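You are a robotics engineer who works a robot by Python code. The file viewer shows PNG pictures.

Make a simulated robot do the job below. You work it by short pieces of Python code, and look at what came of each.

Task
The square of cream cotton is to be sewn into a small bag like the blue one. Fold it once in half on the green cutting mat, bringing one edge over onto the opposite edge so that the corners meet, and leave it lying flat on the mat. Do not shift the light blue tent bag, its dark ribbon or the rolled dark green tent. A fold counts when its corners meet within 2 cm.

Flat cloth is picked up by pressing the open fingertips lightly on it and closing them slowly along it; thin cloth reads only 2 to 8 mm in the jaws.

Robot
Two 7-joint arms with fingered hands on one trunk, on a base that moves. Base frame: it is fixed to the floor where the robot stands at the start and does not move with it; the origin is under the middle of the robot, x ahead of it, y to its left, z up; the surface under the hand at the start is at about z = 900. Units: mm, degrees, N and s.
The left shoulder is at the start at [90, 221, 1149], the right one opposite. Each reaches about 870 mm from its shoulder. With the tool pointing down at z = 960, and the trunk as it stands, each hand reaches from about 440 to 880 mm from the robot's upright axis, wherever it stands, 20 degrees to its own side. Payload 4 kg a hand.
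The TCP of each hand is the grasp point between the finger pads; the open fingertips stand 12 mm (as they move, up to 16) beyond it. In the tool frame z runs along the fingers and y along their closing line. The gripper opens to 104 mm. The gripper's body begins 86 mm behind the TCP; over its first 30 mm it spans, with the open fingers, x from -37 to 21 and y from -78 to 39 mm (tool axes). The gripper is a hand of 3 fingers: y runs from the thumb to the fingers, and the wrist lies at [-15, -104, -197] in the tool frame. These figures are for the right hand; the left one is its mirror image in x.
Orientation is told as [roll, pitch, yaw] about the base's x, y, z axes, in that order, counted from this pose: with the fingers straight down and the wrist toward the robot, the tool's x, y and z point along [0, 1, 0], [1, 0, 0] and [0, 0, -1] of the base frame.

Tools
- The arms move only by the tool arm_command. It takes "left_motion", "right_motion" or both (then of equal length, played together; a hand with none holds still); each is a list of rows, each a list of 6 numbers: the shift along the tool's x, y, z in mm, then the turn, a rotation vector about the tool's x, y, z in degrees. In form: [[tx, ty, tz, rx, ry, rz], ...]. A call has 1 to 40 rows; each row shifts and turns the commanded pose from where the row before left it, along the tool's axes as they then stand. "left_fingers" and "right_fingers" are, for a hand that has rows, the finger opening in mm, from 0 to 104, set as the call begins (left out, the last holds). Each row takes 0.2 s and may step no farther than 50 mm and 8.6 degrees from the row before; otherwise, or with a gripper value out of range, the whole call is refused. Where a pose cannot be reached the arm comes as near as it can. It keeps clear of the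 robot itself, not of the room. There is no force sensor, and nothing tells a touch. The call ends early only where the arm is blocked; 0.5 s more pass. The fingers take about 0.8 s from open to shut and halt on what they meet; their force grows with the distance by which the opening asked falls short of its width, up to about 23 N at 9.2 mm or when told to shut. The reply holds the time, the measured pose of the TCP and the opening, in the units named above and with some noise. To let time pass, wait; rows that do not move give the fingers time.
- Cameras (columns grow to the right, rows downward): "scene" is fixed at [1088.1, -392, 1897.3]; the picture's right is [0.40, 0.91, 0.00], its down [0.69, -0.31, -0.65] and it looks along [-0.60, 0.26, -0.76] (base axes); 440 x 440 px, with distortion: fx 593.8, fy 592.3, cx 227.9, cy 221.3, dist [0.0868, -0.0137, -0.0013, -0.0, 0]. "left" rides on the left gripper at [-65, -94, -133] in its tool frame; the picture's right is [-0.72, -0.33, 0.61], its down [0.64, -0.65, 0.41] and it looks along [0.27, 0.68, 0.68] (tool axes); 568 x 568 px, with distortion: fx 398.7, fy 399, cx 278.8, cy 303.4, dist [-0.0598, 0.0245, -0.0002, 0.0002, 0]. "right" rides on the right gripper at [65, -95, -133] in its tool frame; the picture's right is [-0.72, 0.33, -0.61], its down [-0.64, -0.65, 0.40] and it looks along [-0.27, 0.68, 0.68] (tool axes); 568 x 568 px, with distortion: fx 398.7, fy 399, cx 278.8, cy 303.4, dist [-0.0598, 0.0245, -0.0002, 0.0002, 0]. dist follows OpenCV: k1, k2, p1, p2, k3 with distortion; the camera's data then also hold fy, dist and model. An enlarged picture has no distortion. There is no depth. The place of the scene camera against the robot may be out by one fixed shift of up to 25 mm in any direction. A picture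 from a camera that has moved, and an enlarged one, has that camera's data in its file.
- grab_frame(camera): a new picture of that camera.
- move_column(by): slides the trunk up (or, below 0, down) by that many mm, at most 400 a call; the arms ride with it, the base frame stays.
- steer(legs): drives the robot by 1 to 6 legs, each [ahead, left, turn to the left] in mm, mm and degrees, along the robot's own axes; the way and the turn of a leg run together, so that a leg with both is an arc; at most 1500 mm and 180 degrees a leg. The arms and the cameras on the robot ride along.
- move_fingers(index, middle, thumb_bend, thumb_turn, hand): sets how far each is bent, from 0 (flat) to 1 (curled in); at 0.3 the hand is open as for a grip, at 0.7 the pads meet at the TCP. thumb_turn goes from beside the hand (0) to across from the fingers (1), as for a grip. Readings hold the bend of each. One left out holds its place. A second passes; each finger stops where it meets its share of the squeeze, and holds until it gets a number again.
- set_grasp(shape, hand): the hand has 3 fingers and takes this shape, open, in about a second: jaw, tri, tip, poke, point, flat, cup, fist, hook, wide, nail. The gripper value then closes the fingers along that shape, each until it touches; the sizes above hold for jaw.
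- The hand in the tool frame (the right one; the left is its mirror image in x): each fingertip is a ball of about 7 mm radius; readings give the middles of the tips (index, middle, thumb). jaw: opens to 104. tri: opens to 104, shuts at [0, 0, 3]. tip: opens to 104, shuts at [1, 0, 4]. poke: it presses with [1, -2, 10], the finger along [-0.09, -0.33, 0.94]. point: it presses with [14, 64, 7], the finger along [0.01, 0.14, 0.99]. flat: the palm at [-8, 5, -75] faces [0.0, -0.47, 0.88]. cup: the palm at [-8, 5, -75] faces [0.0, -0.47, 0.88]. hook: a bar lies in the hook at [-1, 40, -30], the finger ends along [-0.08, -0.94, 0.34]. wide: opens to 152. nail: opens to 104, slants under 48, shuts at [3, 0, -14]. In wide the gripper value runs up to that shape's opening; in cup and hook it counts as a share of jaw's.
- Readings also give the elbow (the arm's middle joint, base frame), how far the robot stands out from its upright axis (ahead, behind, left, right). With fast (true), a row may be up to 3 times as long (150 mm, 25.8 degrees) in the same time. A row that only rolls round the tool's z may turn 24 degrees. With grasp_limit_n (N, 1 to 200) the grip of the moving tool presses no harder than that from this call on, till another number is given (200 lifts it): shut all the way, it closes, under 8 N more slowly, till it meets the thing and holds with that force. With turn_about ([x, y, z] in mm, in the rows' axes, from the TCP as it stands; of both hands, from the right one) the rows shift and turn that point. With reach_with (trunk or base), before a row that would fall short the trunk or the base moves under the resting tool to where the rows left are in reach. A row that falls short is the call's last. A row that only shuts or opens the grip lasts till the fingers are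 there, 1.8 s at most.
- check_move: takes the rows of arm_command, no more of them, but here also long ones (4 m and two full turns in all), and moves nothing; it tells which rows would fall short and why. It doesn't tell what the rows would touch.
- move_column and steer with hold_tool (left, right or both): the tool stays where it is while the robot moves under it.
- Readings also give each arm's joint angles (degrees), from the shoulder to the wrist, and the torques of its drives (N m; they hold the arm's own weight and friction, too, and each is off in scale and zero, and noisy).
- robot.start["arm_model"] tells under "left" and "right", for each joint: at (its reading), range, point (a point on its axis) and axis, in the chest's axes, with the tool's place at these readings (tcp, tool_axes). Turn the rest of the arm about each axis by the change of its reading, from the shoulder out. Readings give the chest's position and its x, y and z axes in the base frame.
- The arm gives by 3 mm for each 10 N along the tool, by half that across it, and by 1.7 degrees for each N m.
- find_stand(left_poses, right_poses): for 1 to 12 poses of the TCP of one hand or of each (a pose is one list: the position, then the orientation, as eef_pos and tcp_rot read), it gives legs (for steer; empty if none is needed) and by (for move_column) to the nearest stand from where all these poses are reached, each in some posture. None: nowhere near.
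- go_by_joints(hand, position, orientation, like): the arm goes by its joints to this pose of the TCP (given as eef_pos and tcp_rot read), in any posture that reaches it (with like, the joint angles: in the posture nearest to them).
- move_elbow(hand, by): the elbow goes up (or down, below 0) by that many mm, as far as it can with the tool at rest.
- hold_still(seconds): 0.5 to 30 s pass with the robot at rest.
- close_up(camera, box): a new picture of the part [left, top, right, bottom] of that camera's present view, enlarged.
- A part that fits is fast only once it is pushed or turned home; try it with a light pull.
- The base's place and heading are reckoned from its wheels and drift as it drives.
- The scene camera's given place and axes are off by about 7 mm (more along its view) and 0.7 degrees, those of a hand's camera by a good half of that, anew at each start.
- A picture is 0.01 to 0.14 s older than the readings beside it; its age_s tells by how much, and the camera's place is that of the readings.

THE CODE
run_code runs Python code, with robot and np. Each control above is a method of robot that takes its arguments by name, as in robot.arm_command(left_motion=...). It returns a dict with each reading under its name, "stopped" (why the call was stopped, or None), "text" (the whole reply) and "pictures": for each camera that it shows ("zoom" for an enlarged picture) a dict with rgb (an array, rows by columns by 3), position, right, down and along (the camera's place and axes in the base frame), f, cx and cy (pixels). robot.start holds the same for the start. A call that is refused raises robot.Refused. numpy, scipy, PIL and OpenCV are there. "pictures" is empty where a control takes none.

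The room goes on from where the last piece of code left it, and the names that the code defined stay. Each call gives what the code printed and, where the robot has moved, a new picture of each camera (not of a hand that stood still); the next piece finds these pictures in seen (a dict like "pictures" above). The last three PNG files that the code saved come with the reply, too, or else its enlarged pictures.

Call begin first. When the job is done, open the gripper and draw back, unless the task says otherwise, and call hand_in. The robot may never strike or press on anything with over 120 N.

Request:
begin()

```text
The code runs in /workdir/runs/start0.
t: 0.0
left_eef_pos: [475.1, 109.5, 1124.9]
left_tcp_rot: [0.0, 0.1, 0.1]
left_gripper_width: 103.7
left_shape: jaw
left_bend: [0.3, 0.3, 0.3, 0.97]
left_fingertips: [[-5.9, 57.9, 3.4], [10.9, 59.0, 4.5], [-0.2, -58.9, 1.7]]
left_joint angles: [74.4, 52.4, -31.0, 126.3, 69.7, -115.3, 73.3]
left_joint torques: [13.35, 4.6, 5.7, -1.63, -0.4, 0.07, 0.05]
left_elbow: [356.0, 401.9, 1151.5]
right_eef_pos: [445.7, -393.1, 1116.2]
right_tcp_rot: [0.1, 0.1, 0.0]
right_gripper_width: 103.7
right_shape: jaw
right_bend: [0.3, 0.3, 0.3, 0.97]
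right_fingertips: [[6.3, 57.9, 3.4], [-10.6, 58.5, 4.3], [0.3, -59.8, 2.7]]
right_joint angles: [46.0, 129.0, -35.2, 122.8, 111.6, -52.1, 24.1]
right_joint torques: [4.25, 7.51, 7.08, -3.51, -0.04, 0.5, 0.06]
right_elbow: [28.4, -485.2, 1313.9]
trunk travel left (down, up): [-550.0, 390.0]
robot x, y, heading: [-0.0, -2.6, -0.1]
stands out: [552.0, 307.0, 475.0, 565.0]
chest position: [1.3, -1.0, 1134.2]
chest axes: [[1.0, 0.0, -0.0019], [0.0, 1.0, 0.0009], [0.0019, -0.0009, 1.0]]
at 0 s; pictures: scene, right, left
```

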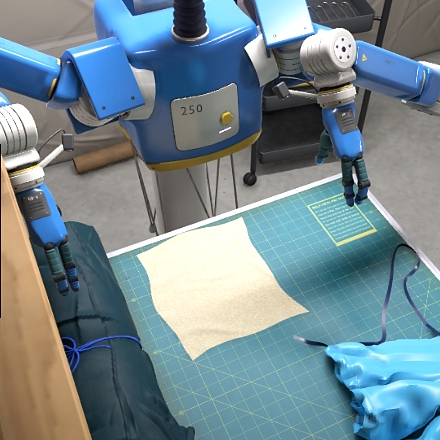

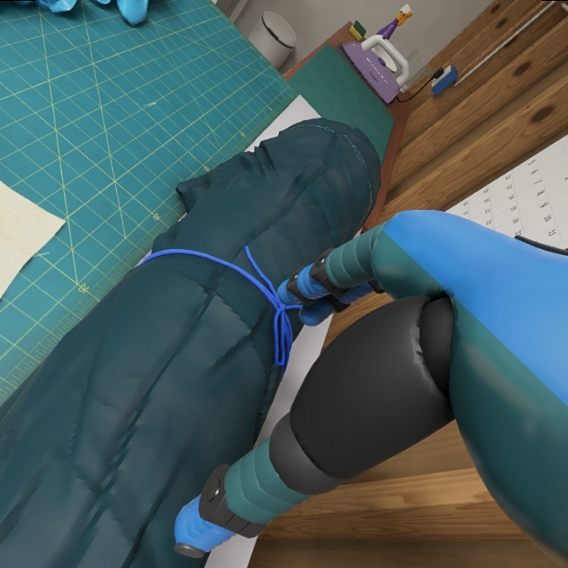

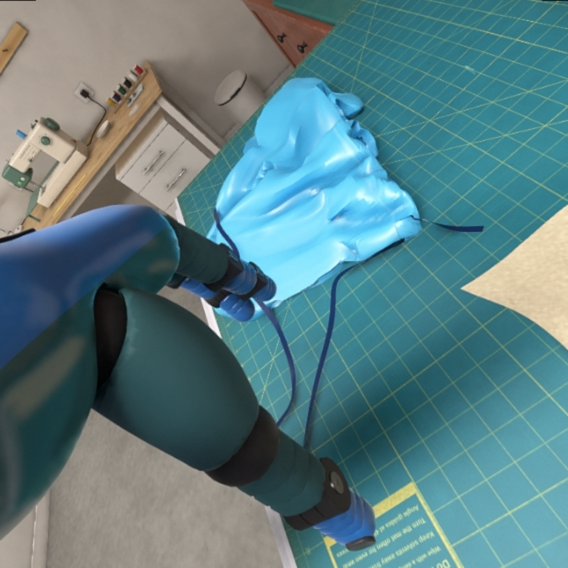

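```python
import numpy as np, cv2
from PIL import Image
print(robot.start.keys())
for k,p in robot.start['pictures'].items():
    print(k,{a:(b if a!='rgb' else b.shape) for a,b in p.items()})
print(robot.start['arm_model'])
r=robot.close_up(camera='scene',box=[120,190,330,400])
print({a:(b if a!='rgb' else b.shape) for a,b in r['pictures']['zoom'].items()})
z0=r['pictures']['zoom']
```

```text
dict_keys(['stopped', 'text', 't', 'left_eef_pos', 'left_tcp_rot', 'left_gripper_width', 'left_shape', 'left_bend', 'left_fingertips', 'left_joint angles', 'left_joint torques', 'left_elbow', 'right_eef_pos', 'right_tcp_rot', 'right_gripper_width', 'right_shape', 'right_bend', 'right_fingertips', 'right_joint angles', 'right_joint torques', 'right_elbow', 'trunk travel left (down, up)', 'robot x, y, heading', 'stands out', 'chest position', 'chest axes', 'pictures', 'arm_model'])
scene {'position': array([1088.1, -392. , 1897.3]), 'right': array([0.4044, 0.9146, 0.    ]), 'down': array([ 0.6915, -0.3058, -0.6545]), 'along': array([-0.5986,  0.2646, -0.7561]), 'f': 593.8, 'cx': 227.9, 'cy': 221.3, 'fy': 592.3, 'dist': array([ 0.0868, -0.0137, -0.0013, -0.    ,  0.    ]), 'model': 'radial', 'age_s': 0.048, 'rgb': (440, 440, 3)}
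right {'position': array([ 352. , -327.6, 1249.9]), 'right': array([ 0.3259, -0.7205,  0.6121]), 'down': array([-0.6535, -0.6395, -0.405 ]), 'along': array([ 0.6833, -0.268 , -0.6793]), 'f': 398.7, 'cx': 278.8, 'cy': 303.4, 'fy': 399.0, 'dist': array([-0.0598,  0.0245, -0.0002,  0.0002,  0.    ]), 'model': 'radial', 'age_s': 0.032, 'rgb': (568, 568, 3)}
left {'position': array([ 383. ,   45.4, 1256.7]), 'right': array([-0.327 , -0.7173, -0.6152]), 'down': array([-0.6525,  0.6422, -0.4021]), 'along': array([ 0.6835,  0.27  , -0.6781]), 'f': 398.7, 'cx': 278.8, 'cy': 303.4, 'fy': 399.0, 'dist': array([-0.0598,  0.0245, -0.0002,  0.0002,  0.    ]), 'model': 'radial', 'age_s': 0.032, 'rgb': (568, 568, 3)}
{'left': {'at': [74.4, 52.41, -31.0, 126.34, 69.71, -115.28, 73.32], 'range': [[-66.0, 170.0], [-23.0, 147.0], [-147.0, 147.0], [2.0, 144.0], [-164.0, 164.0], [-115.0, 115.0], [-172.0, 172.0]], 'point': [[67.8, 156.0, 0.9], [87.7, 221.6, 15.3], [163.3, 280.7, 11.6], [355.0, 400.0, 20.7], [377.9, 315.2, 81.2], [366.8, 126.8, 189.5], [400.0, 126.7, 145.7]], 'axis': [[0.0006, -0.9556, -0.2947], [0.2671, -0.2838, 0.9209], [-0.7869, -0.6158, 0.0385], [0.3392, -0.4839, -0.8067], [0.0512, 0.8658, -0.4978], [-0.7634, -0.2874, -0.5784], [-0.604, 0.0006, 0.797]], 'slides': [False, False, False, False, False, False, False], 'tcp': [471.8, 111.5, -7.4], 'tool_axes': [[0.0, 1.0, -0.0008], [1.0, 0.0, 0.0028], [0.0028, -0.0008, -1.0]]}, 'right': {'at': [45.98, 128.98, -35.24, 122.79, 111.57, -52.07, 24.05], 'range': [[-66.0, 170.0], [-23.0, 147.0], [-147.0, 147.0], [2.0, 144.0], [-164.0, 164.0], [-115.0, 115.0], [-172.0, 172.0]], 'point': [[67.8, -154.0, 1.1], [82.7, -222.1, 7.3], [56.9, -299.9, 57.3], [25.5, -485.6, 182.1], [131.0, -475.5, 194.1], [336.8, -405.8, 182.2], [370.0, -405.8,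 138.3]], 'axis': [[-0.0006, -0.9551, 0.2964], [-0.6936, -0.2131, -0.6881], [-0.268, -0.8103, 0.5211], [-0.1459, 0.5688, 0.8094], [0.9457, 0.3204, -0.0548], [0.3238, -0.9135, 0.2462], [0.6041, -0.0007, -0.7969]], 'slides': [False, False, False, False, False, False, False], 'tcp': [441.8, -390.8, -14.8], 'tool_axes': [[0.0011, 1.0, 0.0], [1.0, -0.0011, 0.0028], [0.0028, 0.0, -1.0]]}}
{'position': array([1088.1, -392. , 1897.3]), 'right': array([0.4044, 0.9146, 0.    ]), 'down': array([ 0.6915, -0.3058, -0.6545]), 'along': array([-0.5986,  0.2646, -0.7561]), 'f': 1247.9, 'cx': 226.0, 'cy': 65.9, 'age_s': 0.048, 'rgb': (440, 440, 3)}
at 0 s; pictures: 002_zoom.png
```

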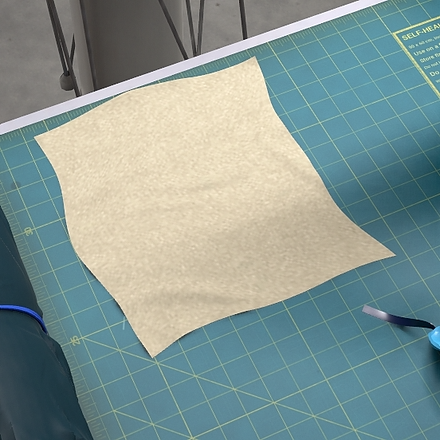

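```python
from scipy.spatial.transform import Rotation as Rot
def Kof(p): return np.array([[p['f'],0,p['cx']],[0,p.get('fy',p['f']),p['cy']],[0,0,1.]])
def Dof(p): return np.array(p.get('dist',np.zeros(5)),float)
def Rof(p): return np.array([p['right'],p['down'],p['along']],float)
def ray(p,uv):
    n=cv2.undistortPoints(np.array([[uv]],float),Kof(p),Dof(p))[0,0]
    d=Rof(p).T@np.array([n[0],n[1],1.]); return np.array(p['position'],float),d/np.linalg.norm(d)
def onz(p,uv,z=900):
    o,d=ray(p,uv); return o+d*(z-o[2])/d[2]
def proj(p,X):
    X=np.atleast_2d(np.array(X,float)); c=(X-p['position'])@Rof(p).T
    uv,_=cv2.projectPoints(c,np.zeros(3),np.zeros(3),Kof(p),Dof(p)); return uv[:,0]
def tri(*obs):
    A=np.zeros((3,3));b=np.zeros(3);rs=[]
    for p,uv in obs:
        o,d=ray(p,uv);M=np.eye(3)-np.outer(d,d);A+=M;b+=M@o;rs.append((o,M))
    X=np.linalg.solve(A,b);return X,[round(float(np.linalg.norm(M@(X-o))),1) for o,M in rs]
np.set_printoptions(precision=1,suppress=True)
P0=robot.start['pictures']
cz={'NR':(35,137),'NL':(255,57),'FL':(396,257),'FR':(153,358)}
for k,v in cz.items(): print(k,onz(z0,v))
print('FL left cam',onz(P0['left'],(462,289)), tri((z0,cz['FL']),(P0['left'],(462,289))))
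print('FR right cam',onz(P0['right'],(66,222)), tri((z0,cz['FR']),(P0['right'],(66,222))))
print('ribbon end',onz(z0,(364,308)),onz(P0['left'],(483,229)),tri((z0,(364,308)),(P0['left'],(483,229))))
print('table edge',onz(z0,(0,122)),onz(z0,(380,0)))
print('tent',onz(z0,(0,215)),onz(z0,(95,430)))
def ortho(p,z=900,x=(250,800),y=(-450,250),s=1.2):
    xs=np.arange(x[1],x[0],-1/s);ys=np.arange(y[1],y[0],-1/s)
    X,Y=np.meshgrid(xs,ys,indexing='ij');pts=np.stack([X.ravel(),Y.ravel(),np.full(X.size,z)],1)
    c=(pts-p['position'])@Rof(p).T
    xn=c[:,0]/c[:,2];yn=c[:,1]/c[:,2];k=Dof(p);r2=xn*xn+yn*yn
    rad=1+k[0]*r2+k[1]*r2**2+k[4]*r2**3
    xd=xn*rad+2*k[2]*xn*yn+k[3]*(r2+2*xn*xn);yd=yn*rad+k[2]*(r2+2*yn*yn)+2*k[3]*xn*yn
    K=Kof(p);u=K[0,0]*xd+K[0,2];v=K[1,1]*yd+K[1,2]
    bad=(c[:,2]<=1)|(r2>1.6);u[bad]=-1;v[bad]=-1
    im=cv2.remap(np.ascontiguousarray(p['rgb']),u.reshape(X.shape).astype(np.float32),v.reshape(X.shape).astype(np.float32),cv2.INTER_CUBIC)
    for xx in range(int(np.ceil(x[0]/50)*50),x[1]+1,50):
        r_=int((x[1]-xx)*s);cv2.line(im,(0,r_),(12,r_),(255,0,0),1);cv2.putText(im,str(xx),(14,r_+4),0,0.4,(255,0,0),1)
    for yy in range(int(np.ceil(y[0]/50)*50),y[1]+1,50):
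        c_=int((y[1]-yy)*s);cv2.line(im,(c_,0),(c_,12),(255,0,0),1);cv2.putText(im,str(yy),(c_-14,24),0,0.4,(255,0,0),1)
    return im
Image.fromarray(ortho(P0['scene'],x=(200,900),y=(-500,350))).save('o1.png')
```

```text
NR [ 307.4 -257.3  900. ]
NL [299.6  -9.7 900. ]
FL [578.4   6.7 900. ]
FR [ 583.1 -239.   900. ]
FL left cam [591.6  12.8 900. ] (array([584.3,   8.7, 908. ]), [5.4, 5.4])
FR right cam [ 594.1 -231.   900. ] (array([ 587.3, -237.1,  909.6]), [3.4, 3.4])
ribbon end [614.1 -46.  900. ] [629.4 -41.6 900. ] (array([620.5, -44.1, 908.9]), [5.4, 5.4])
table edge [ 274.6 -283.8  900. ] [279.2 152.1 900. ]
tent [ 383.8 -317.4  900. ] [ 625.5 -308.4  900. ]
at 0 s; pictures: o1.png
```

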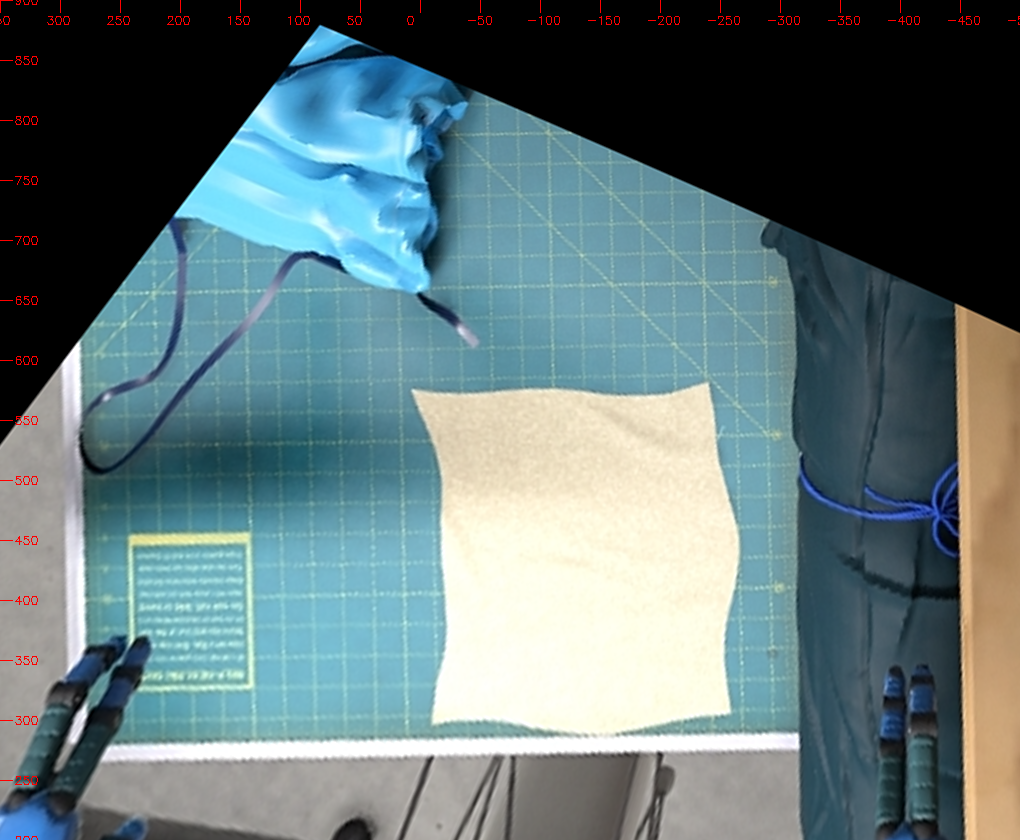

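```python
S=P0['scene']
for n,uv in dict(cartwheel=(250,184),roll1=(75,170),roll2=(133,157),wallbase1=(60,168),wallbase2=(440,130),wallb3=(380,118)).items(): print(n,onz(S,uv,0))
Rr=P0['right']
for n,uv in dict(tedge=(325,335),tedge2=(250,560),tfar=(302,96)).items(): print(n,onz(Rr,uv,900))
for nm,(lp,rp) in dict(a=([[325,-20,912,0,0,0],[450,-15,1040,0,0,0],[580,-10,915,0,0,0]],[[330,-235,912,0,0,0],[450,-230,1040,0,0,0],[580,-220,915,0,0,0]]),
   b=([[325,-20,912,0,0,-30],[450,-15,1040,0,0,-30],[580,-10,915,0,0,-30]],[[330,-235,912,0,0,30],[450,-230,1040,0,0,30],[580,-220,915,0,0,30]]),
   c=([[325,-20,912,0,0,-45],[450,-15,1040,0,0,-45],[580,-10,915,0,0,-45]],[[330,-235,912,0,0,45],[450,-230,1040,0,0,45],[580,-220,915,0,0,45]]),
   d=([[325,-20,912,0,-30,0],[450,-15,1040,0,0,0],[580,-10,915,0,0,0]],[[330,-235,912,0,-30,0],[450,-230,1040,0,0,0],[580,-220,915,0,0,0]])).items():
    print(nm,robot.find_stand(left_poses=lp,right_poses=rp)['text'])
a=robot.close_up(camera='scene',box=[0,0,220,220])
b=robot.close_up(camera='scene',box=[220,0,440,220])
c=robot.close_up(camera='scene',box=[160,280,260,380])
```

```text
cartwheel [-576.1  451.6   -0. ]
roll1 [-976.4 -237.7    0. ]
roll2 [-954.4   28.8    0. ]
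wallbase1 [-1015.9  -296.2     0. ]
wallbase2 [-533.2 1438.8    0. ]
wallb3 [-727.7 1230.1    0. ]
tedge [ 717.7 -547.4  900. ]
tedge2 [ 433.1 -551.9  900. ]
tfar [1205.  -305.8  900. ]
a legs: [[-75.0, 0.0, 0.0]]
by: 0.0
b legs: [[-75.0, 0.0, 0.0]]
by: 0.0
c legs: []
by: 100.0
d legs: [[-75.0, -75.0, 0.0]]
by: 100.0
at 0 s; pictures: scene, 007_zoom.png, 008_zoom.png, 009_zoom.png
```

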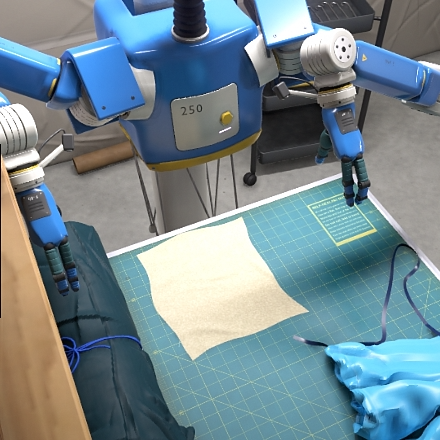

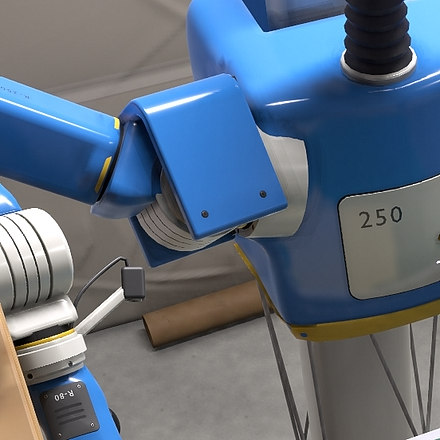

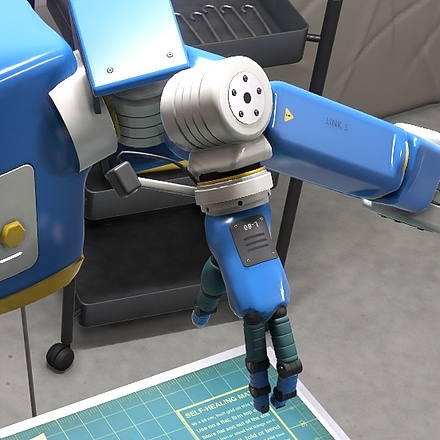

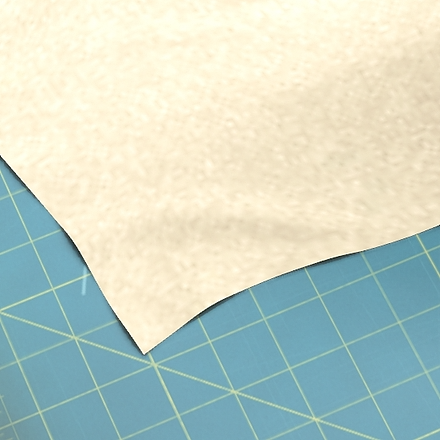

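```python
R0=np.array([[0,1,0],[1,0,0],[0,0,-1.]]).T
def Rm(rpy): return Rot.from_euler('xyz',rpy,degrees=True).as_matrix()@R0
def rpy_of(R): return Rot.from_matrix(R@R0.T).as_euler('xyz',degrees=True)
last=robot.start
def upd(r):
    global last
    last=r; return r
def pose(h): return np.array(last[h+'_eef_pos'],float),Rm(last[h+'_tcp_rot'])
def rows_from(p,R,path):
    rows=[]
    for q,Q in path:
        rows.append([float(v) for v in list(R.T@(q-p))+list(Rot.from_matrix(R.T@Q).as_rotvec(degrees=True))]);p,R=q,Q
    return rows
def interp(p,R,q,Q,n):
    rv=Rot.from_matrix(R.T@Q).as_rotvec()
    return [(p+(q-p)*i/n,R@Rot.from_rotvec(rv*i/n).as_matrix()) for i in range(1,n+1)]
def show(r=None):
    r=r or last
    print('t',r['t'],'stopped',r['stopped'])
    for h in('left','right'):
        print(h,r[h+'_eef_pos'],r[h+'_tcp_rot'],'w',r[h+'_gripper_width'],'elbow',r[h+'_elbow'],'q',r[h+'_joint angles'])
def plan(left=None,right=None,step=25,astep=6,n=None):
    tg={h:v for h,v in(('left',left),('right',right)) if v is not None}
    N=1;dat={}
    for h,v in tg.items():
        p,R=pose(h);q=np.array(v[:3],float);Q=Rm(v[3:6]) if len(v)>3 else R
        ang=np.degrees(Rot.from_matrix(R.T@Q).magnitude())
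        N=max(N,int(np.ceil(np.linalg.norm(q-p)/step)),int(np.ceil(ang/astep)));dat[h]=(p,R,q,Q)
    if n:N=max(n,N)
    return {h+'_motion':rows_from(d[0],d[1],interp(*d,N)) for h,d in dat.items()}
def go(left=None,right=None,step=25,astep=6,n=None,quiet=False,**kw):
    r=upd(robot.arm_command(**plan(left,right,step,astep,n),**kw))
    if not quiet or r['stopped']: show(r)
    return r
def tips(h):
    p,R=pose(h);return p+np.array(last[h+'_fingertips'])@R.T
r=go(right=[470,-250,1116,0,0,0])
print(r['text'])
r=upd(robot.steer(legs=[[-140,0,0]]));print(r['text'])
```

```text
t 2.5 stopped None
left [474.9, 110.0, 1124.6] [0.0, 0.1, 0.1] w 103.7 elbow [357.6, 399.1, 1155.0] q [74.4, 52.4, -31.0, 126.4, 69.8, -115.4, 73.4]
right [468.8, -250.2, 1117.5] [0.1, 0.1, 0.0] w 103.7 elbow [206.9, -518.1, 1191.3] q [57.8, 86.3, -21.6, 129.4, 83.7, -91.9, 56.9]
t: 2.5
left_eef_pos: [474.9, 110.0, 1124.6]
left_tcp_rot: [0.0, 0.1, 0.1]
left_gripper_width: 103.7
left_shape: jaw
left_bend: [0.3, 0.3, 0.3, 0.97]
left_fingertips: [[-5.9, 57.9, 3.4], [10.9, 59.0, 4.5], [-0.2, -58.9, 1.7]]
left_joint angles: [74.4, 52.4, -31.0, 126.4, 69.8, -115.4, 73.4]
left_joint torques: [12.98, 4.48, 5.85, -1.42, -0.4, 0.07, 0.07]
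left_elbow: [357.6, 399.1, 1155.0]
right_eef_pos: [468.8, -250.2, 1117.5]
right_tcp_rot: [0.1, 0.1, 0.0]
right_gripper_width: 103.7
right_shape: jaw
right_bend: [0.3, 0.3, 0.3, 0.97]
right_fingertips: [[6.3, 57.9, 3.4], [-10.6, 58.5, 4.3], [0.3, -59.8, 2.7]]
right_joint angles: [57.8, 86.3, -21.6, 129.4, 83.7, -91.9, 56.9]
right_joint torques: [9.56, 5.61, 6.84, -1.99, -0.4, 0.35, 0.05]
right_elbow: [206.9, -518.1, 1191.3]
right joints allow a turn about the tool's z of: [140.0, -210.0]
trunk travel left (down, up): [-550.0, 390.0]
robot x, y, heading: [-0.0, -2.6, -0.1]
stands out: [552.0, 307.0, 475.0, 587.0]
chest position: [1.6, -0.6, 1134.2]
chest axes: [[1.0, 0.0, -0.0021], [0.0, 1.0, 0.0005], [0.0021, -0.0005, 1.0]]
t: 4.3
left_eef_pos: [330.9, 108.3, 1123.9]
left_tcp_rot: [0.0, 0.0, 0.1]
left_gripper_width: 103.7
left_shape: jaw
left_bend: [0.3, 0.3, 0.3, 0.97]
left_fingertips: [[-5.9, 57.9, 3.4], [10.9, 59.0, 4.5], [-0.2, -58.9, 1.7]]
left_joint angles: [74.4, 52.4, -31.0, 126.4, 69.8, -115.4, 73.4]
left_joint torques: [12.81, 4.29, 5.31, -2.04, -0.51, 0.16, -0.01]
left_elbow: [214.1, 396.9, 1153.9]
right_eef_pos: [324.9, -251.8, 1119.2]
right_tcp_rot: [0.0, -0.3, -0.1]
right_gripper_width: 103.7
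right_shape: jaw
right_bend: [0.3, 0.3, 0.3, 0.97]
right_fingertips: [[6.3, 57.9, 3.4], [-10.6, 58.5, 4.3], [0.3, -59.8, 2.7]]
right_joint angles: [57.7, 86.4, -21.5, 129.6, 83.4, -91.8, 57.0]
right_joint torques: [9.07, 5.5, 6.64, -2.47, -0.51, 0.37, 0.01]
right_elbow: [60.0, -519.4, 1189.8]
trunk travel left (down, up): [-550.0, 390.0]
robot x, y, heading: [-145.0, -2.2, -0.2]
stands out: [550.0, 331.0, 475.0, 588.0]
chest position: [-143.2, -2.5, 1134.4]
chest axes: [[1.0, 0.0, -0.0004], [0.0, 1.0, 0.0007], [0.0004, -0.0007, 1.0]]
at 4 s; pictures: scene, right, left
```

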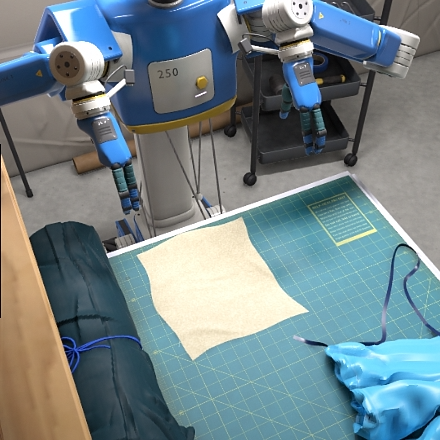

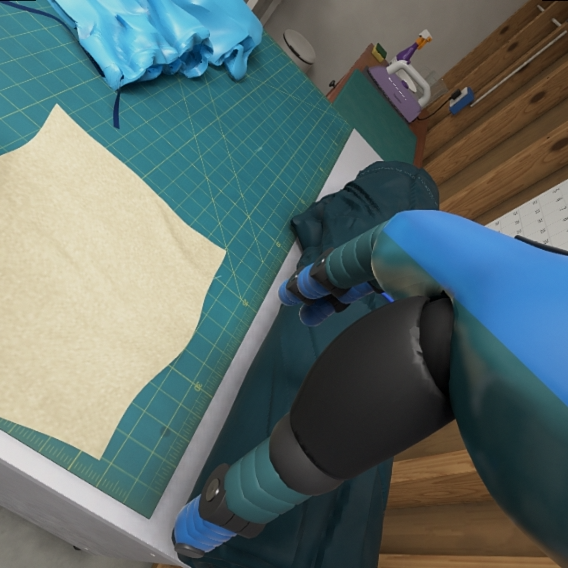

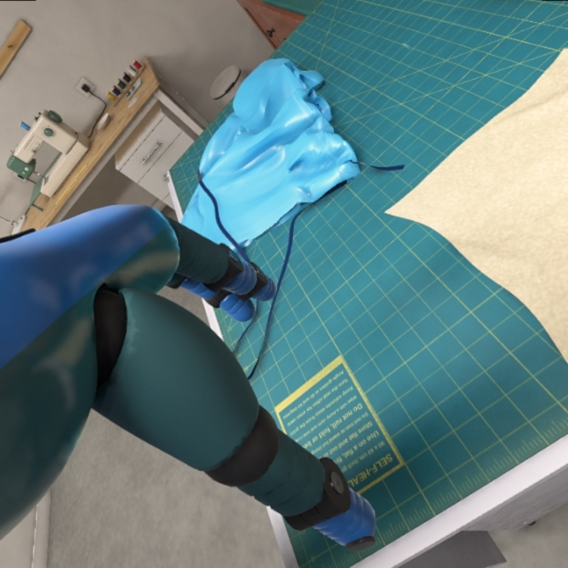

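```python
P1=dict(seen)
L1,R1=P1['left'],P1['right']
print('FL',tri((L1,(385,212)),(R1,(57,104))), tri((L1,(385,212)),(P0['left'],(462,289))))
print('FR',tri((P0['right'],(66,222)),(R1,(226,250))))
print('ribbon',tri((L1,(403,167)),(R1,(117,128))))
print('NR',onz(R1,(100,459)),'FR',onz(R1,(226,250)),'FL',onz(R1,(57,104)),onz(L1,(385,212)))
print('mat corner',onz(R1,(150,518)))
print('wall box',tri((P0['right'],(445,80)),(R1,(462,100))))
print('calendar corner?',tri((P0['right'],(511,132)),(R1,(530,150))))
r=go(left=[340,0,1080,0,0,0],right=[340,-240,1080,0,0,0])
```

```text
FL (array([583.6,  10.8, 906.6]), [0.2, 0.2]) (array([593.5,  11.1, 896.9]), [1.3, 1.3])
FR (array([ 592.3, -231.4,  903.8]), [0.9, 0.9])
ribbon (array([621.9, -41.7, 905.6]), [0.0, 0.0])
NR [ 319.2 -248.8  900. ] FR [ 597.3 -231.5  900. ] FL [590.1  14.5 900. ] [590.5  10.1 900. ]
mat corner [ 302.2 -309.9  900. ]
wall box (array([2297.8, -666.7,  949.7]), [1.7, 1.7])
calendar corner? (array([1759.4, -828.1, 1093.4]), [7.1, 7.1])
t 6.5 stopped None
left [340.4, 0.7, 1080.1] [0.0, 0.1, 0.1] w 103.7 elbow [239.2, 330.4, 1215.6] q [91.2, 44.9, -57.9, 120.1, 68.9, -102.1, 89.0]
right [340.2, -240.5, 1078.5] [0.0, -0.1, -0.1] w 103.7 elbow [78.2, -515.1, 1171.1] q [55.1, 82.7, -25.8, 130.9, 76.4, -89.6, 59.3]
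at 7 s; pictures: scene, right, left
```

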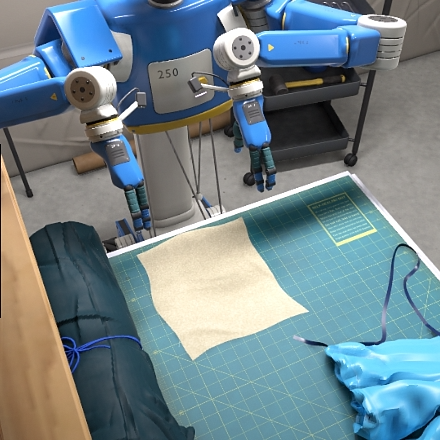

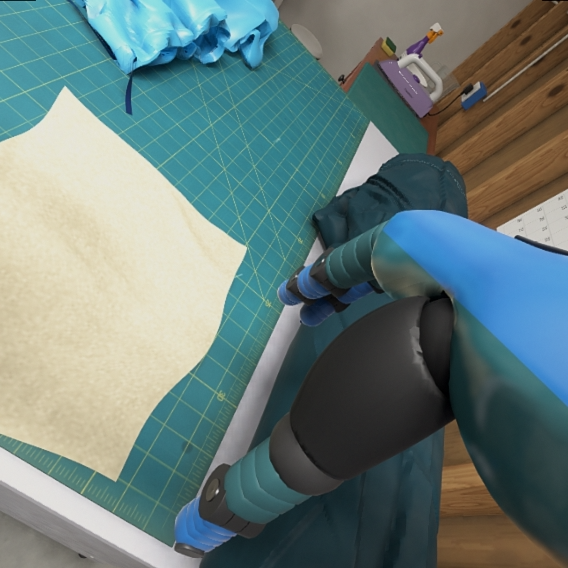

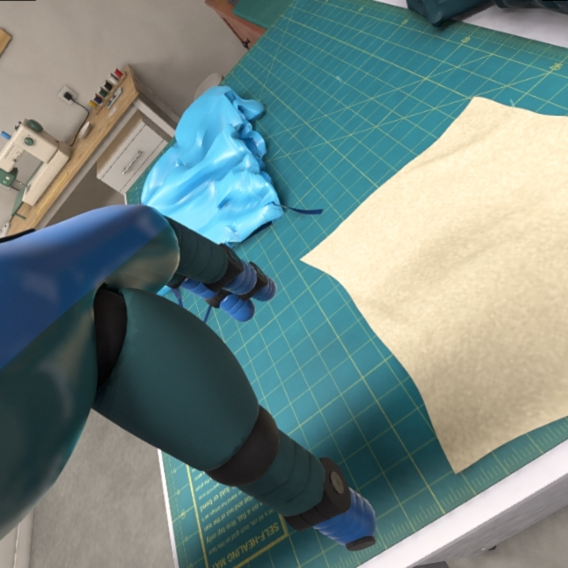

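```python
P2=dict(seen);L2,R2=P2['left'],P2['right']
print('FL',tri((L2,(300,259)),(R2,(65,86))))
print('FR',tri((L2,(474,96)),(R2,(247,247))))
print('rib',tri((L2,(322,211)),(R2,(129,114))))
for z in (900,903):
  print(z,'NL',onz(L2,(456,474),z),'NR',onz(R2,(117,482),z),'FL',onz(L2,(300,259),z),onz(R2,(65,86),z),'FR',onz(L2,(474,96),z),onz(R2,(247,247),z))
kw=dict(x=(250,700),y=(-350,100),s=1.5)
Image.fromarray(np.hstack([ortho(L2,902,**kw),ortho(R2,902,**kw)])).save('o2.png')
```

```text
FL (array([579.5,   8. , 910.6]), [1.2, 1.2])
FR (array([ 581.1, -230.9,  913.6]), [1.0, 1.0])
rib (array([615.2, -44.5, 910.6]), [1.3, 1.3])
900 NL [316.3  -2.5 900. ] NR [ 316.8 -250.   900. ] FL [593.1  10.8 900. ] [589.4  14.  900. ] FR [ 597.9 -238.9  900. ] [ 594.9 -233.3  900. ]
903 NL [315.6  -3.1 903. ] NR [ 316.1 -249.3  903. ] FL [589.8  10.1 903. ] [586.1  12.1 903. ] FR [ 594.6 -237.3  903. ] [ 591.5 -232.7  903. ]
at 7 s; pictures: o2.png
```

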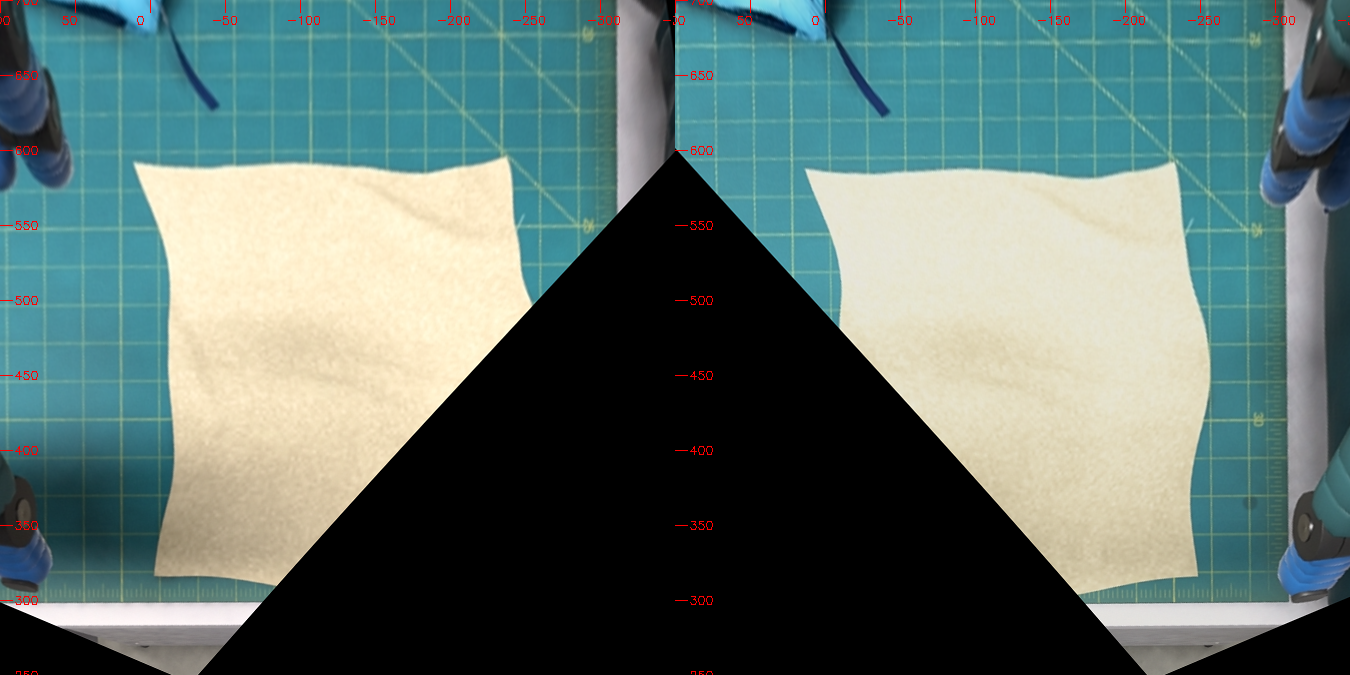

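```python
Z=[0,0,0,0,0,0]
tab={}
for shp in ('tip','tri','jaw'):
    r=upd(robot.set_grasp(shape=shp,hand='left'))
    tab[shp]=[]
    for w in (80,60,50,40,30,20,10,5,0):
        r=upd(robot.arm_command(left_motion=[Z],left_fingers=w))
        tab[shp].append((w,r['left_gripper_width'],r['left_fingertips']))
        print(shp,w,r['left_gripper_width'],r['left_fingertips'],r['left_bend'])
    Image.fromarray(robot.grab_frame(camera='left')['pictures']['left']['rgb']).save(f'shape_{shp}.png')
show()
```

```text
tip 80 77.6 [[0.1, 45.4, 4.2], [8.7, -4.6, -47.1], [0.0, -46.9, 3.0]] [0.4, 0.93, 0.4, 0.99]
tip 60 60.5 [[-0.2, 36.4, 3.4], [8.7, -4.6, -47.1], [0.0, -37.6, 2.5]] [0.46, 0.93, 0.47, 1.0]
tip 50 48.8 [[-0.3, 31.6, 3.9], [8.7, -4.6, -47.1], [0.1, -32.9, 3.4]] [0.51, 0.93, 0.52, 1.0]
tip 40 42.3 [[-0.1, 27.0, 3.4], [8.7, -4.6, -47.1], [-0.5, -27.8, 2.3]] [0.54, 0.93, 0.53, 1.0]
tip 30 25.8 [[-0.9, 18.6, 4.2], [9.8, -4.5, -48.5], [0.7, -17.4, 1.7]] [0.61, 0.94, 0.6, 1.0]
tip 20 17.0 [[-0.1, 16.7, 4.2], [9.0, -4.1, -47.3], [0.0, -17.6, 4.1]] [0.62, 0.93, 0.63, 1.0]
tip 10 8.9 [[-1.1, 12.1, 4.0], [9.0, -4.1, -47.3], [-0.2, -12.7, 3.6]] [0.65, 0.93, 0.67, 1.0]
tip 5 6.4 [[-0.8, 9.8, 4.1], [9.0, -4.1, -47.3], [-0.1, -11.1, 2.9]] [0.67, 0.93, 0.67, 1.0]
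tip 0 0.2 [[-2.8, 3.2, 4.4], [7.9, -4.6, -49.0], [0.2, -5.5, 1.6]] [0.7, 0.94, 0.71, 1.0]
tri 80 81.2 [[-7.9, 45.7, 3.6], [8.9, 46.6, 3.4], [-0.6, -47.9, 3.3]] [0.39, 0.4, 0.38, 0.99]
tri 60 60.0 [[-8.2, 36.5, 3.5], [8.5, 37.2, 4.5], [0.9, -38.5, 3.4]] [0.46, 0.47, 0.47, 1.0]
tri 50 48.8 [[-9.1, 32.1, 3.5], [7.8, 32.6, 3.4], [0.3, -32.3, 3.2]] [0.51, 0.51, 0.51, 1.0]
tri 40 38.2 [[-9.3, 25.6, 3.2], [8.2, 27.8, 3.9], [-0.6, -27.8, 3.1]] [0.55, 0.55, 0.55, 1.0]
tri 30 29.6 [[-8.1, 21.5, 3.7], [8.2, 21.7, 3.7], [0.1, -23.2, 3.7]] [0.58, 0.59, 0.59, 1.0]
tri 20 18.0 [[-8.4, 16.5, 3.6], [9.2, 17.1, 4.2], [-0.3, -18.0, 2.9]] [0.62, 0.62, 0.63, 1.0]
tri 10 10.1 [[-8.9, 12.0, 3.8], [8.6, 11.8, 3.5], [-0.5, -12.0, 2.5]] [0.67, 0.66, 0.66, 1.0]
tri 5 4.5 [[-8.4, 7.8, 3.4], [8.8, 7.4, 2.7], [-0.3, -4.7, 0.5]] [0.7, 0.7, 0.73, 1.0]
tri 0 0.0 [[-7.9, 3.1, 4.0], [10.0, 0.6, 2.0], [-0.1, 1.2, 1.0]] [0.7, 0.72, 0.7, 1.0]
jaw 80 79.2 [[-6.0, 47.8, 4.2], [12.0, 47.1, 4.5], [-0.1, -47.3, 2.4]] [0.39, 0.39, 0.41, 0.99]
jaw 60 58.9 [[-6.1, 36.8, 4.7], [11.4, 36.5, 3.8], [0.0, -36.9, 3.3]] [0.47, 0.47, 0.47, 1.0]
jaw 50 48.4 [[-5.5, 31.1, 3.3], [10.2, 31.7, 3.2], [-0.7, -32.0, 3.3]] [0.51, 0.51, 0.52, 1.0]
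jaw 40 39.1 [[-5.5, 26.9, 3.7], [10.7, 27.0, 5.0], [-0.2, -26.5, 3.6]] [0.55, 0.55, 0.55, 1.0]
jaw 30 27.8 [[-5.8, 22.6, 3.8], [10.5, 22.4, 4.2], [0.0, -22.7, 3.1]] [0.58, 0.59, 0.59, 1.0]
jaw 20 20.4 [[-6.1, 15.0, 3.4], [11.5, 17.6, 4.0], [-0.1, -14.5, 2.5]] [0.65, 0.62, 0.62, 1.0]
jaw 10 9.0 [[-6.2, 11.8, 4.0], [10.9, 11.9, 4.2], [0.6, -13.8, 3.2]] [0.65, 0.66, 0.66, 1.0]
jaw 5 7.3 [[-6.3, 6.8, 2.6], [10.9, 8.9, 2.1], [-0.9, -5.1, 0.9]] [0.71, 0.69, 0.67, 1.0]
jaw 0 0.0 [[-7.2, 3.4, 3.8], [10.2, 2.7, 2.2], [1.0, -1.2, 1.9]] [0.71, 0.72, 0.7, 1.0]
t 40.2 stopped None
left [340.2, 0.7, 1079.7] [0.0, 0.1, 0.1] w 0.0 elbow [240.4, 333.8, 1213.4] q [91.1, 44.9, -57.9, 120.2, 68.9, -102.1, 89.0]
right [340.2, -240.4, 1078.5] [0.0, -0.1, 0.0] w 103.7 elbow [78.2, -515.1, 1171.1] q [55.1, 82.7, -25.8, 130.9, 76.4, -89.6, 59.3]
at 40 s; pictures: scene, left, shape_tip.png, shape_tri.png, shape_jaw.png
```

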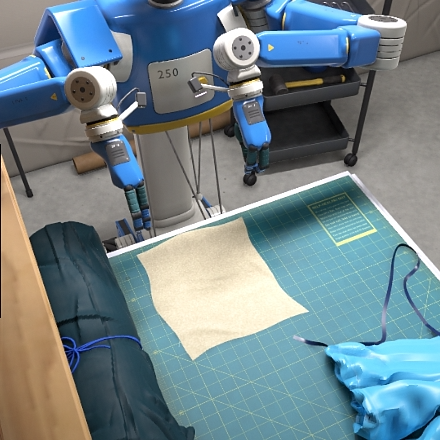

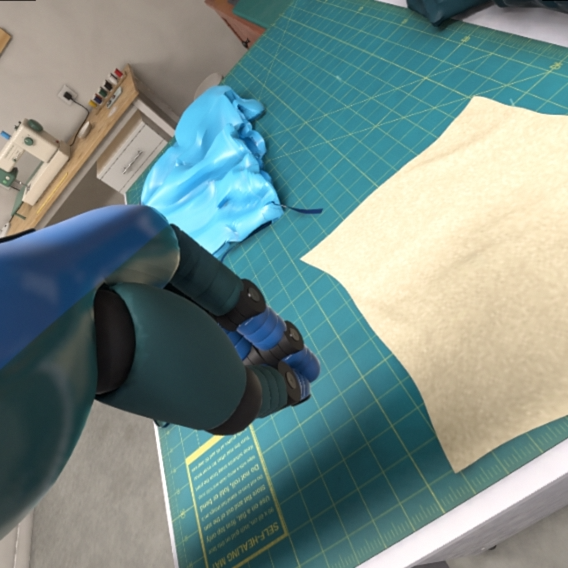

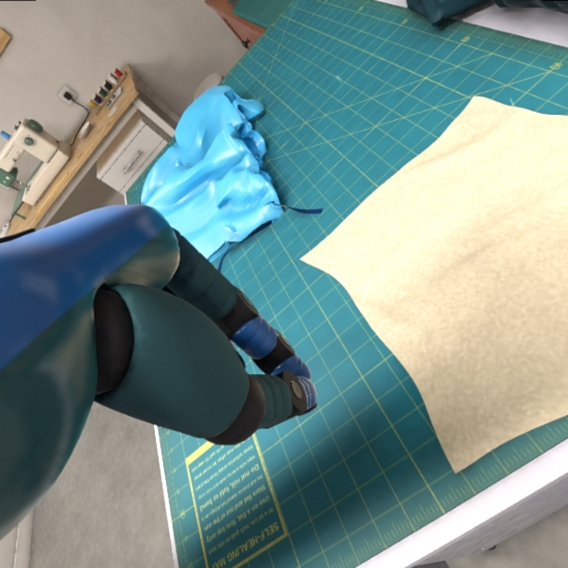

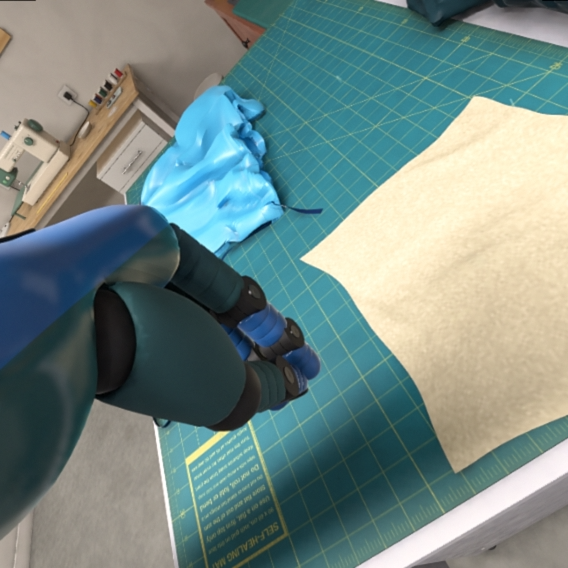

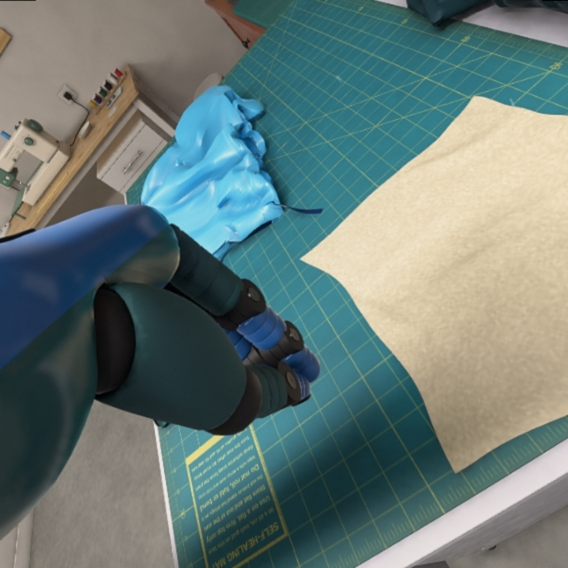

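```python
go(left=[390,60,1000,0,0,0],left_fingers=30)
go(left=[390,60,928,0,0,0],step=15)
z=last['left_eef_pos'][2];zc=z
for i in range(14):
    r=upd(robot.arm_command(left_motion=[[0,0,1.5,0,0,0]]));zc-=1.5
    print(round(zc,1),r['left_eef_pos'],r['left_tcp_rot'],r['left_gripper_width'],[t[2] for t in r['left_fingertips']],r['left_joint torques'],r['stopped'])
    if r['left_eef_pos'][2]-zc>2.2 or r['stopped']:break
```

```text
t 41.8 stopped None
left [392.7, 60.7, 1000.6] [0.0, 0.2, 0.1] w 28.8 elbow [220.9, 391.3, 1169.3] q [79.8, 53.3, -63.0, 120.3, 58.8, -90.2, 81.6]
right [340.8, -240.0, 1078.1] [0.0, -0.1, 0.0] w 103.7 elbow [76.8, -513.3, 1173.2] q [54.9, 82.7, -25.8, 131.0, 76.2, -89.4, 59.3]
t 43.2 stopped None
left [386.7, 60.6, 926.1] [0.0, -0.1, -0.4] w 28.8 elbow [217.0, 391.6, 1127.4] q [72.5, 51.5, -68.1, 121.8, 48.2, -86.3, 84.8]
right [341.1, -240.4, 1077.9] [0.0, 0.0, 0.0] w 103.7 elbow [76.8, -513.3, 1173.2] q [54.9, 82.7, -25.8, 131.0, 76.3, -89.4, 59.3]
924.6 [387.2, 60.6, 926.3] [0.0, -0.1, -0.4] 28.8 [4.2, 4.0, 3.2] [14.4, 4.94, 7.46, -0.01, -0.5, -0.02, 0.05] None
923.1 [387.2, 60.6, 926.3] [0.0, -0.2, -0.4] 28.8 [4.2, 4.0, 3.2] [14.01, 3.76, 6.97, 0.06, -0.51, 0.0, 0.12] None
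at 44 s; pictures: scene, left
```

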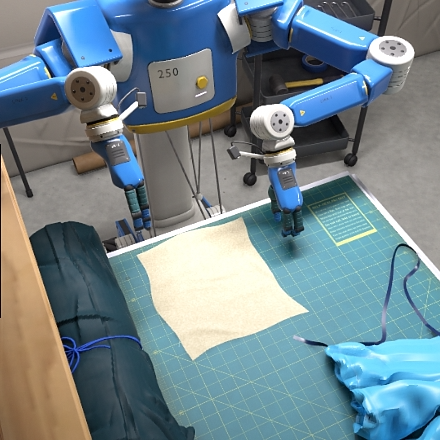

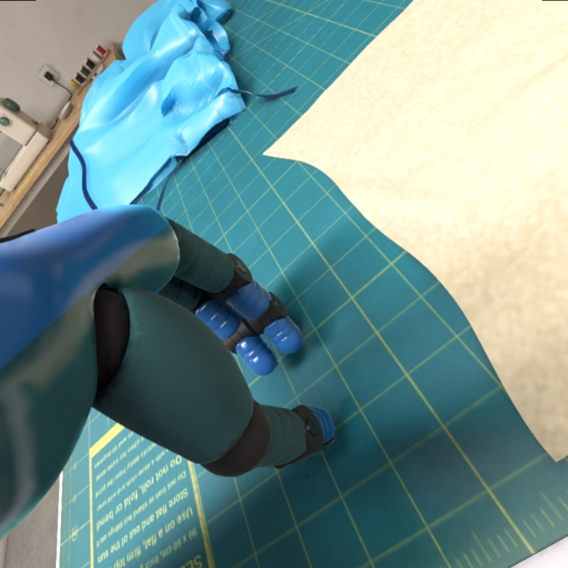

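```python
q0=np.array(last['left_joint torques'])
for i in range(10):
    r=upd(robot.arm_command(left_motion=[[0,0,1.5,0,0,0]]));zc-=1.5
    print(round(zc,1),r['left_eef_pos'],r['left_tcp_rot'],r['left_gripper_width'],[t[2] for t in r['left_fingertips']],r['left_joint torques'],r['chest position'],r['stopped'])
    if r['left_eef_pos'][2]-zc>5.5 or r['stopped'] or r['left_joint torques'][0]<10:break
```

```text
921.6 [388.0, 61.1, 926.2] [0.0, -0.1, -0.4] 28.8 [4.2, 4.0, 3.2] [14.37, 4.82, 7.25, -0.22, -0.54, 0.06, 0.02] [-141.0, -1.8, 1136.9] None
920.1 [387.1, 61.1, 923.4] [0.0, -0.2, -0.4] 28.8 [4.2, 4.0, 3.2] [14.22, 4.09, 7.31, 0.19, -0.53, 0.02, 0.09] [-141.0, -1.8, 1136.9] None
918.6 [387.9, 59.9, 923.5] [0.0, -0.2, -0.4] 28.8 [4.2, 4.0, 3.2] [14.09, 3.81, 7.23, 0.09, -0.55, -0.02, 0.09] [-141.0, -1.8, 1136.9] None
917.1 [387.8, 60.0, 920.5] [0.0, -0.2, -0.4] 28.8 [4.2, 4.0, 3.2] [14.12, 3.98, 7.45, 0.01, -0.54, 0.03, 0.11] [-141.0, -1.8, 1136.9] None
915.6 [388.0, 60.4, 919.1] [0.0, -0.1, -0.4] 28.8 [4.2, 4.0, 3.2] [14.36, 3.78, 7.36, 0.6, -0.53, -0.03, 0.05] [-141.0, -1.8, 1136.9] None
914.1 [388.0, 59.8, 917.1] [0.0, -0.1, -0.4] 28.8 [4.2, 4.0, 3.2] [14.23, 4.06, 7.29, -0.08, -0.48, -0.01, 0.05] [-141.0, -1.8, 1136.9] None
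912.6 [387.9, 61.6, 915.5] [0.0, -0.1, -0.4] 28.8 [4.2, 4.0, 3.2] [14.07, 4.0, 7.23, 0.04, -0.52, 0.02, 0.07] [-141.0, -1.8, 1136.9] None
911.1 [387.2, 60.9, 913.2] [0.0, -0.1, -0.4] 28.8 [4.2, 4.0, 3.2] [14.1, 4.01, 7.05, 0.2, -0.54, 0.04, 0.08] [-141.0, -1.8, 1136.9] None
909.6 [387.7, 61.2, 913.0] [0.0, -0.1, -0.4] 29.0 [4.2, 4.0, 2.1] [12.97, 4.57, 6.31, -0.43, -0.32, -0.11, 0.0] [-140.9, -0.9, 1131.1] None
908.1 [387.6, 60.1, 914.5] [-0.1, -0.1, -0.4] 29.7 [4.2, 4.0, 3.0] [12.42, 3.64, 5.53, -0.01, -0.07, -0.13, -0.03] [-141.3, -0.8, 1131.3] None
at 49 s; pictures: scene, left
```

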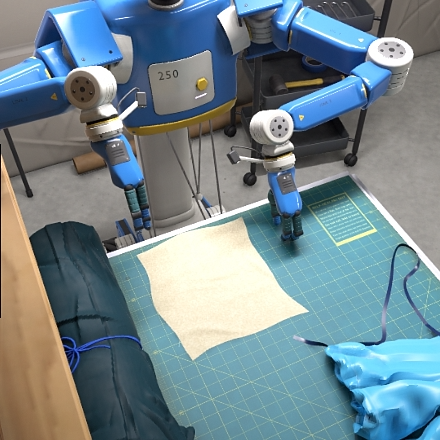

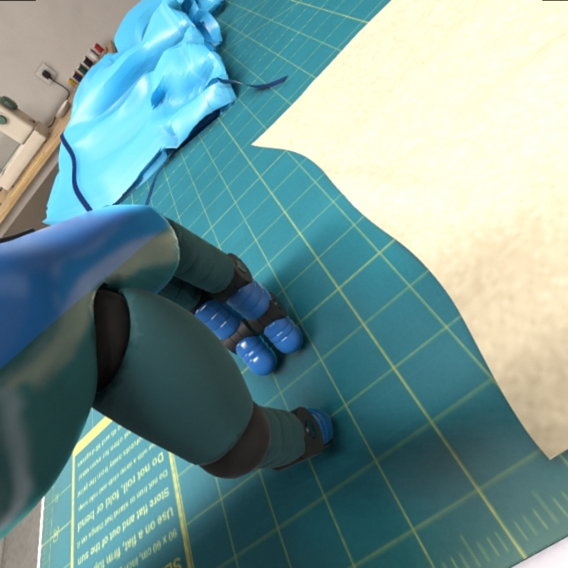

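```python
ZM=902.5
upd(robot.arm_command(left_motion=[[0,0,-10,0,0,0],[0,0,-15,0,0,0],[0,0,-15,0,0,0]]))
acc={h:[] for h in('left','right')}
for i in range(6):
    r=upd(robot.hold_still(seconds=0.5))
    for h in acc: acc[h].append(list(r[h+'_eef_pos'])+list(r[h+'_tcp_rot']))
cmd={}
for h in acc:
    m=np.mean(acc[h],0);print(h,m,np.std(acc[h],0));cmd[h]=(m[:3],Rm(m[3:]))
def send(paths,**kw):
    args={h+'_motion':rows_from(*cmd[h],pth) for h,pth in paths.items()}
    r=upd(robot.arm_command(**args,**kw))
    for h,pth in paths.items():
        cmd[h]=pth[-1] if not r['stopped'] else pose(h)
    if r['stopped']: print('STOPPED',r['stopped'])
    return r
def go(left=None,right=None,step=25,astep=6,n=None,quiet=False,check=False,**kw):
    tg={h:v for h,v in(('left',left),('right',right)) if v is not None}
    N=n or 1;dat={}
    for h,v in tg.items():
        p,R=cmd[h];q=np.array(v[:3],float);Q=Rm(v[3:6]) if len(v)>3 else R
        ang=np.degrees(Rot.from_matrix(R.T@Q).magnitude())
        N=max(N,int(np.ceil(np.linalg.norm(q-p)/step)),int(np.ceil(ang/astep)));dat[h]=(p,R,q,Q)
    paths={h:interp(*d,N) for h,d in dat.items()}
    if check:
        print(robot.check_move(**{h+'_motion':rows_from(*cmd[h],pth) for h,pth in paths.items()})['text']);return
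    r=send(paths,**kw)
    if not quiet or r['stopped']: show(r)
    return r
def fingers(left=None,right=None,n=1,**kw):
    a={}
    if left is not None:a.update(left_motion=[Z]*n,left_fingers=left)
    if right is not None:a.update(right_motion=[Z]*n,right_fingers=right)
    return upd(robot.arm_command(**a,**kw))
go(left=[340,-25,935,0,0,-30],right=[340,-232,1000,0,0,30],step=15,right_fingers=30)
print(tips('left'))
```

```text
left [386.2  59.3 950.    0.   -0.2  -0.4] [0.  0.  0.1 0.  0.  0. ]
right [ 341.9 -241.1 1077.6    0.    -0.1    0. ] [0. 0. 0. 0. 0. 0.]
t 55.3 stopped None
left [340.7, -24.6, 936.4] [0.1, 0.2, -29.5] w 29.6 elbow [233.8, 359.7, 1131.1] q [75.1, 45.4, -69.1, 123.0, 52.2, -74.9, 66.1]
right [340.1, -230.3, 1002.6] [0.0, 0.3, 30.1] w 29.0 elbow [42.9, -527.6, 1136.9] q [36.8, 83.3, -22.8, 129.2, 80.7, -67.1, 25.2]
[[356.4 -41.4 932.1]
 [365.4 -26.3 932.3]
 [321.1 -13.3 933.5]]
at 55 s; pictures: scene, right, left
```

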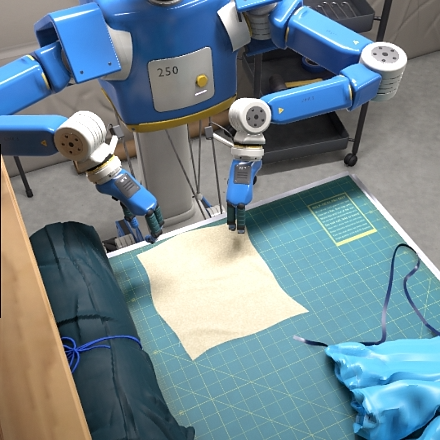

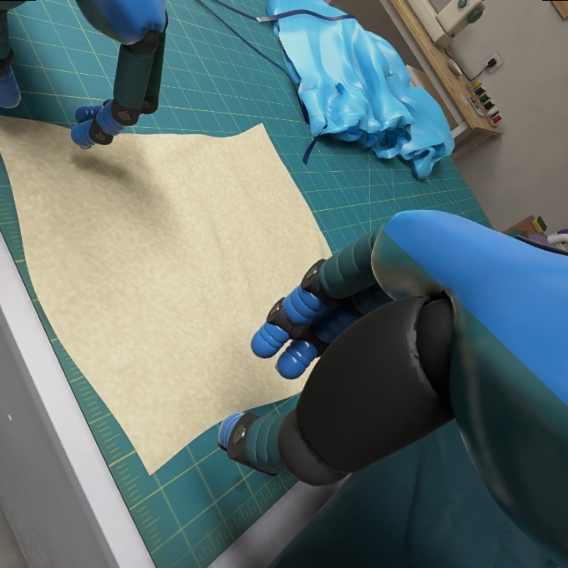

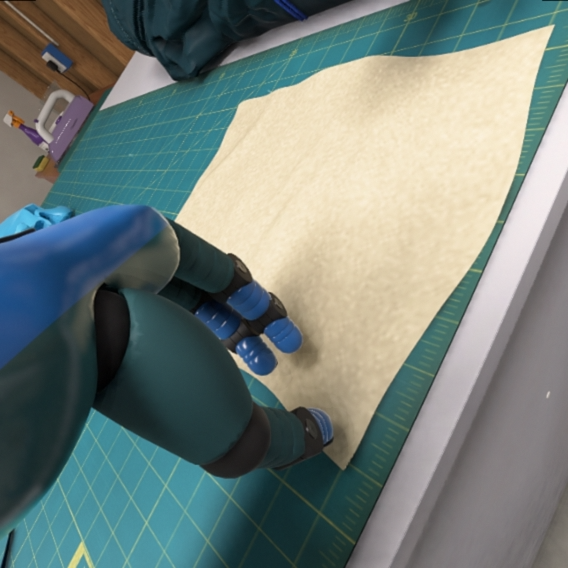

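```python
P3=dict(seen);L3,R3=P3['left'],P3['right']
print('NL',onz(L3,(344,470),904),'NR',onz(R3,(150,475),904),onz(L3,(554,25),904))
def mark(p,pts,col=(255,0,0),im=None,r=3):
    im=np.ascontiguousarray(p['rgb']).copy() if im is None else im
    for uv in proj(p,pts): cv2.circle(im,tuple(int(round(v)) for v in uv),r,col,-1)
    return im
ims=[]
for h,p in(('left',L3),('right',R3)):
    im=mark(p,np.vstack([tips('left'),tips('right')]))
    t=tips(h).copy();t[:,2]=904
    ims.append(mark(p,t,(255,255,0),im))
Image.fromarray(np.hstack(ims)).save('m.png')
```

```text
NL [315.2  -1.2 904. ] NR [ 315.2 -248.4  904. ] [ 315.  -245.8  904. ]
at 55 s; pictures: m.png
```

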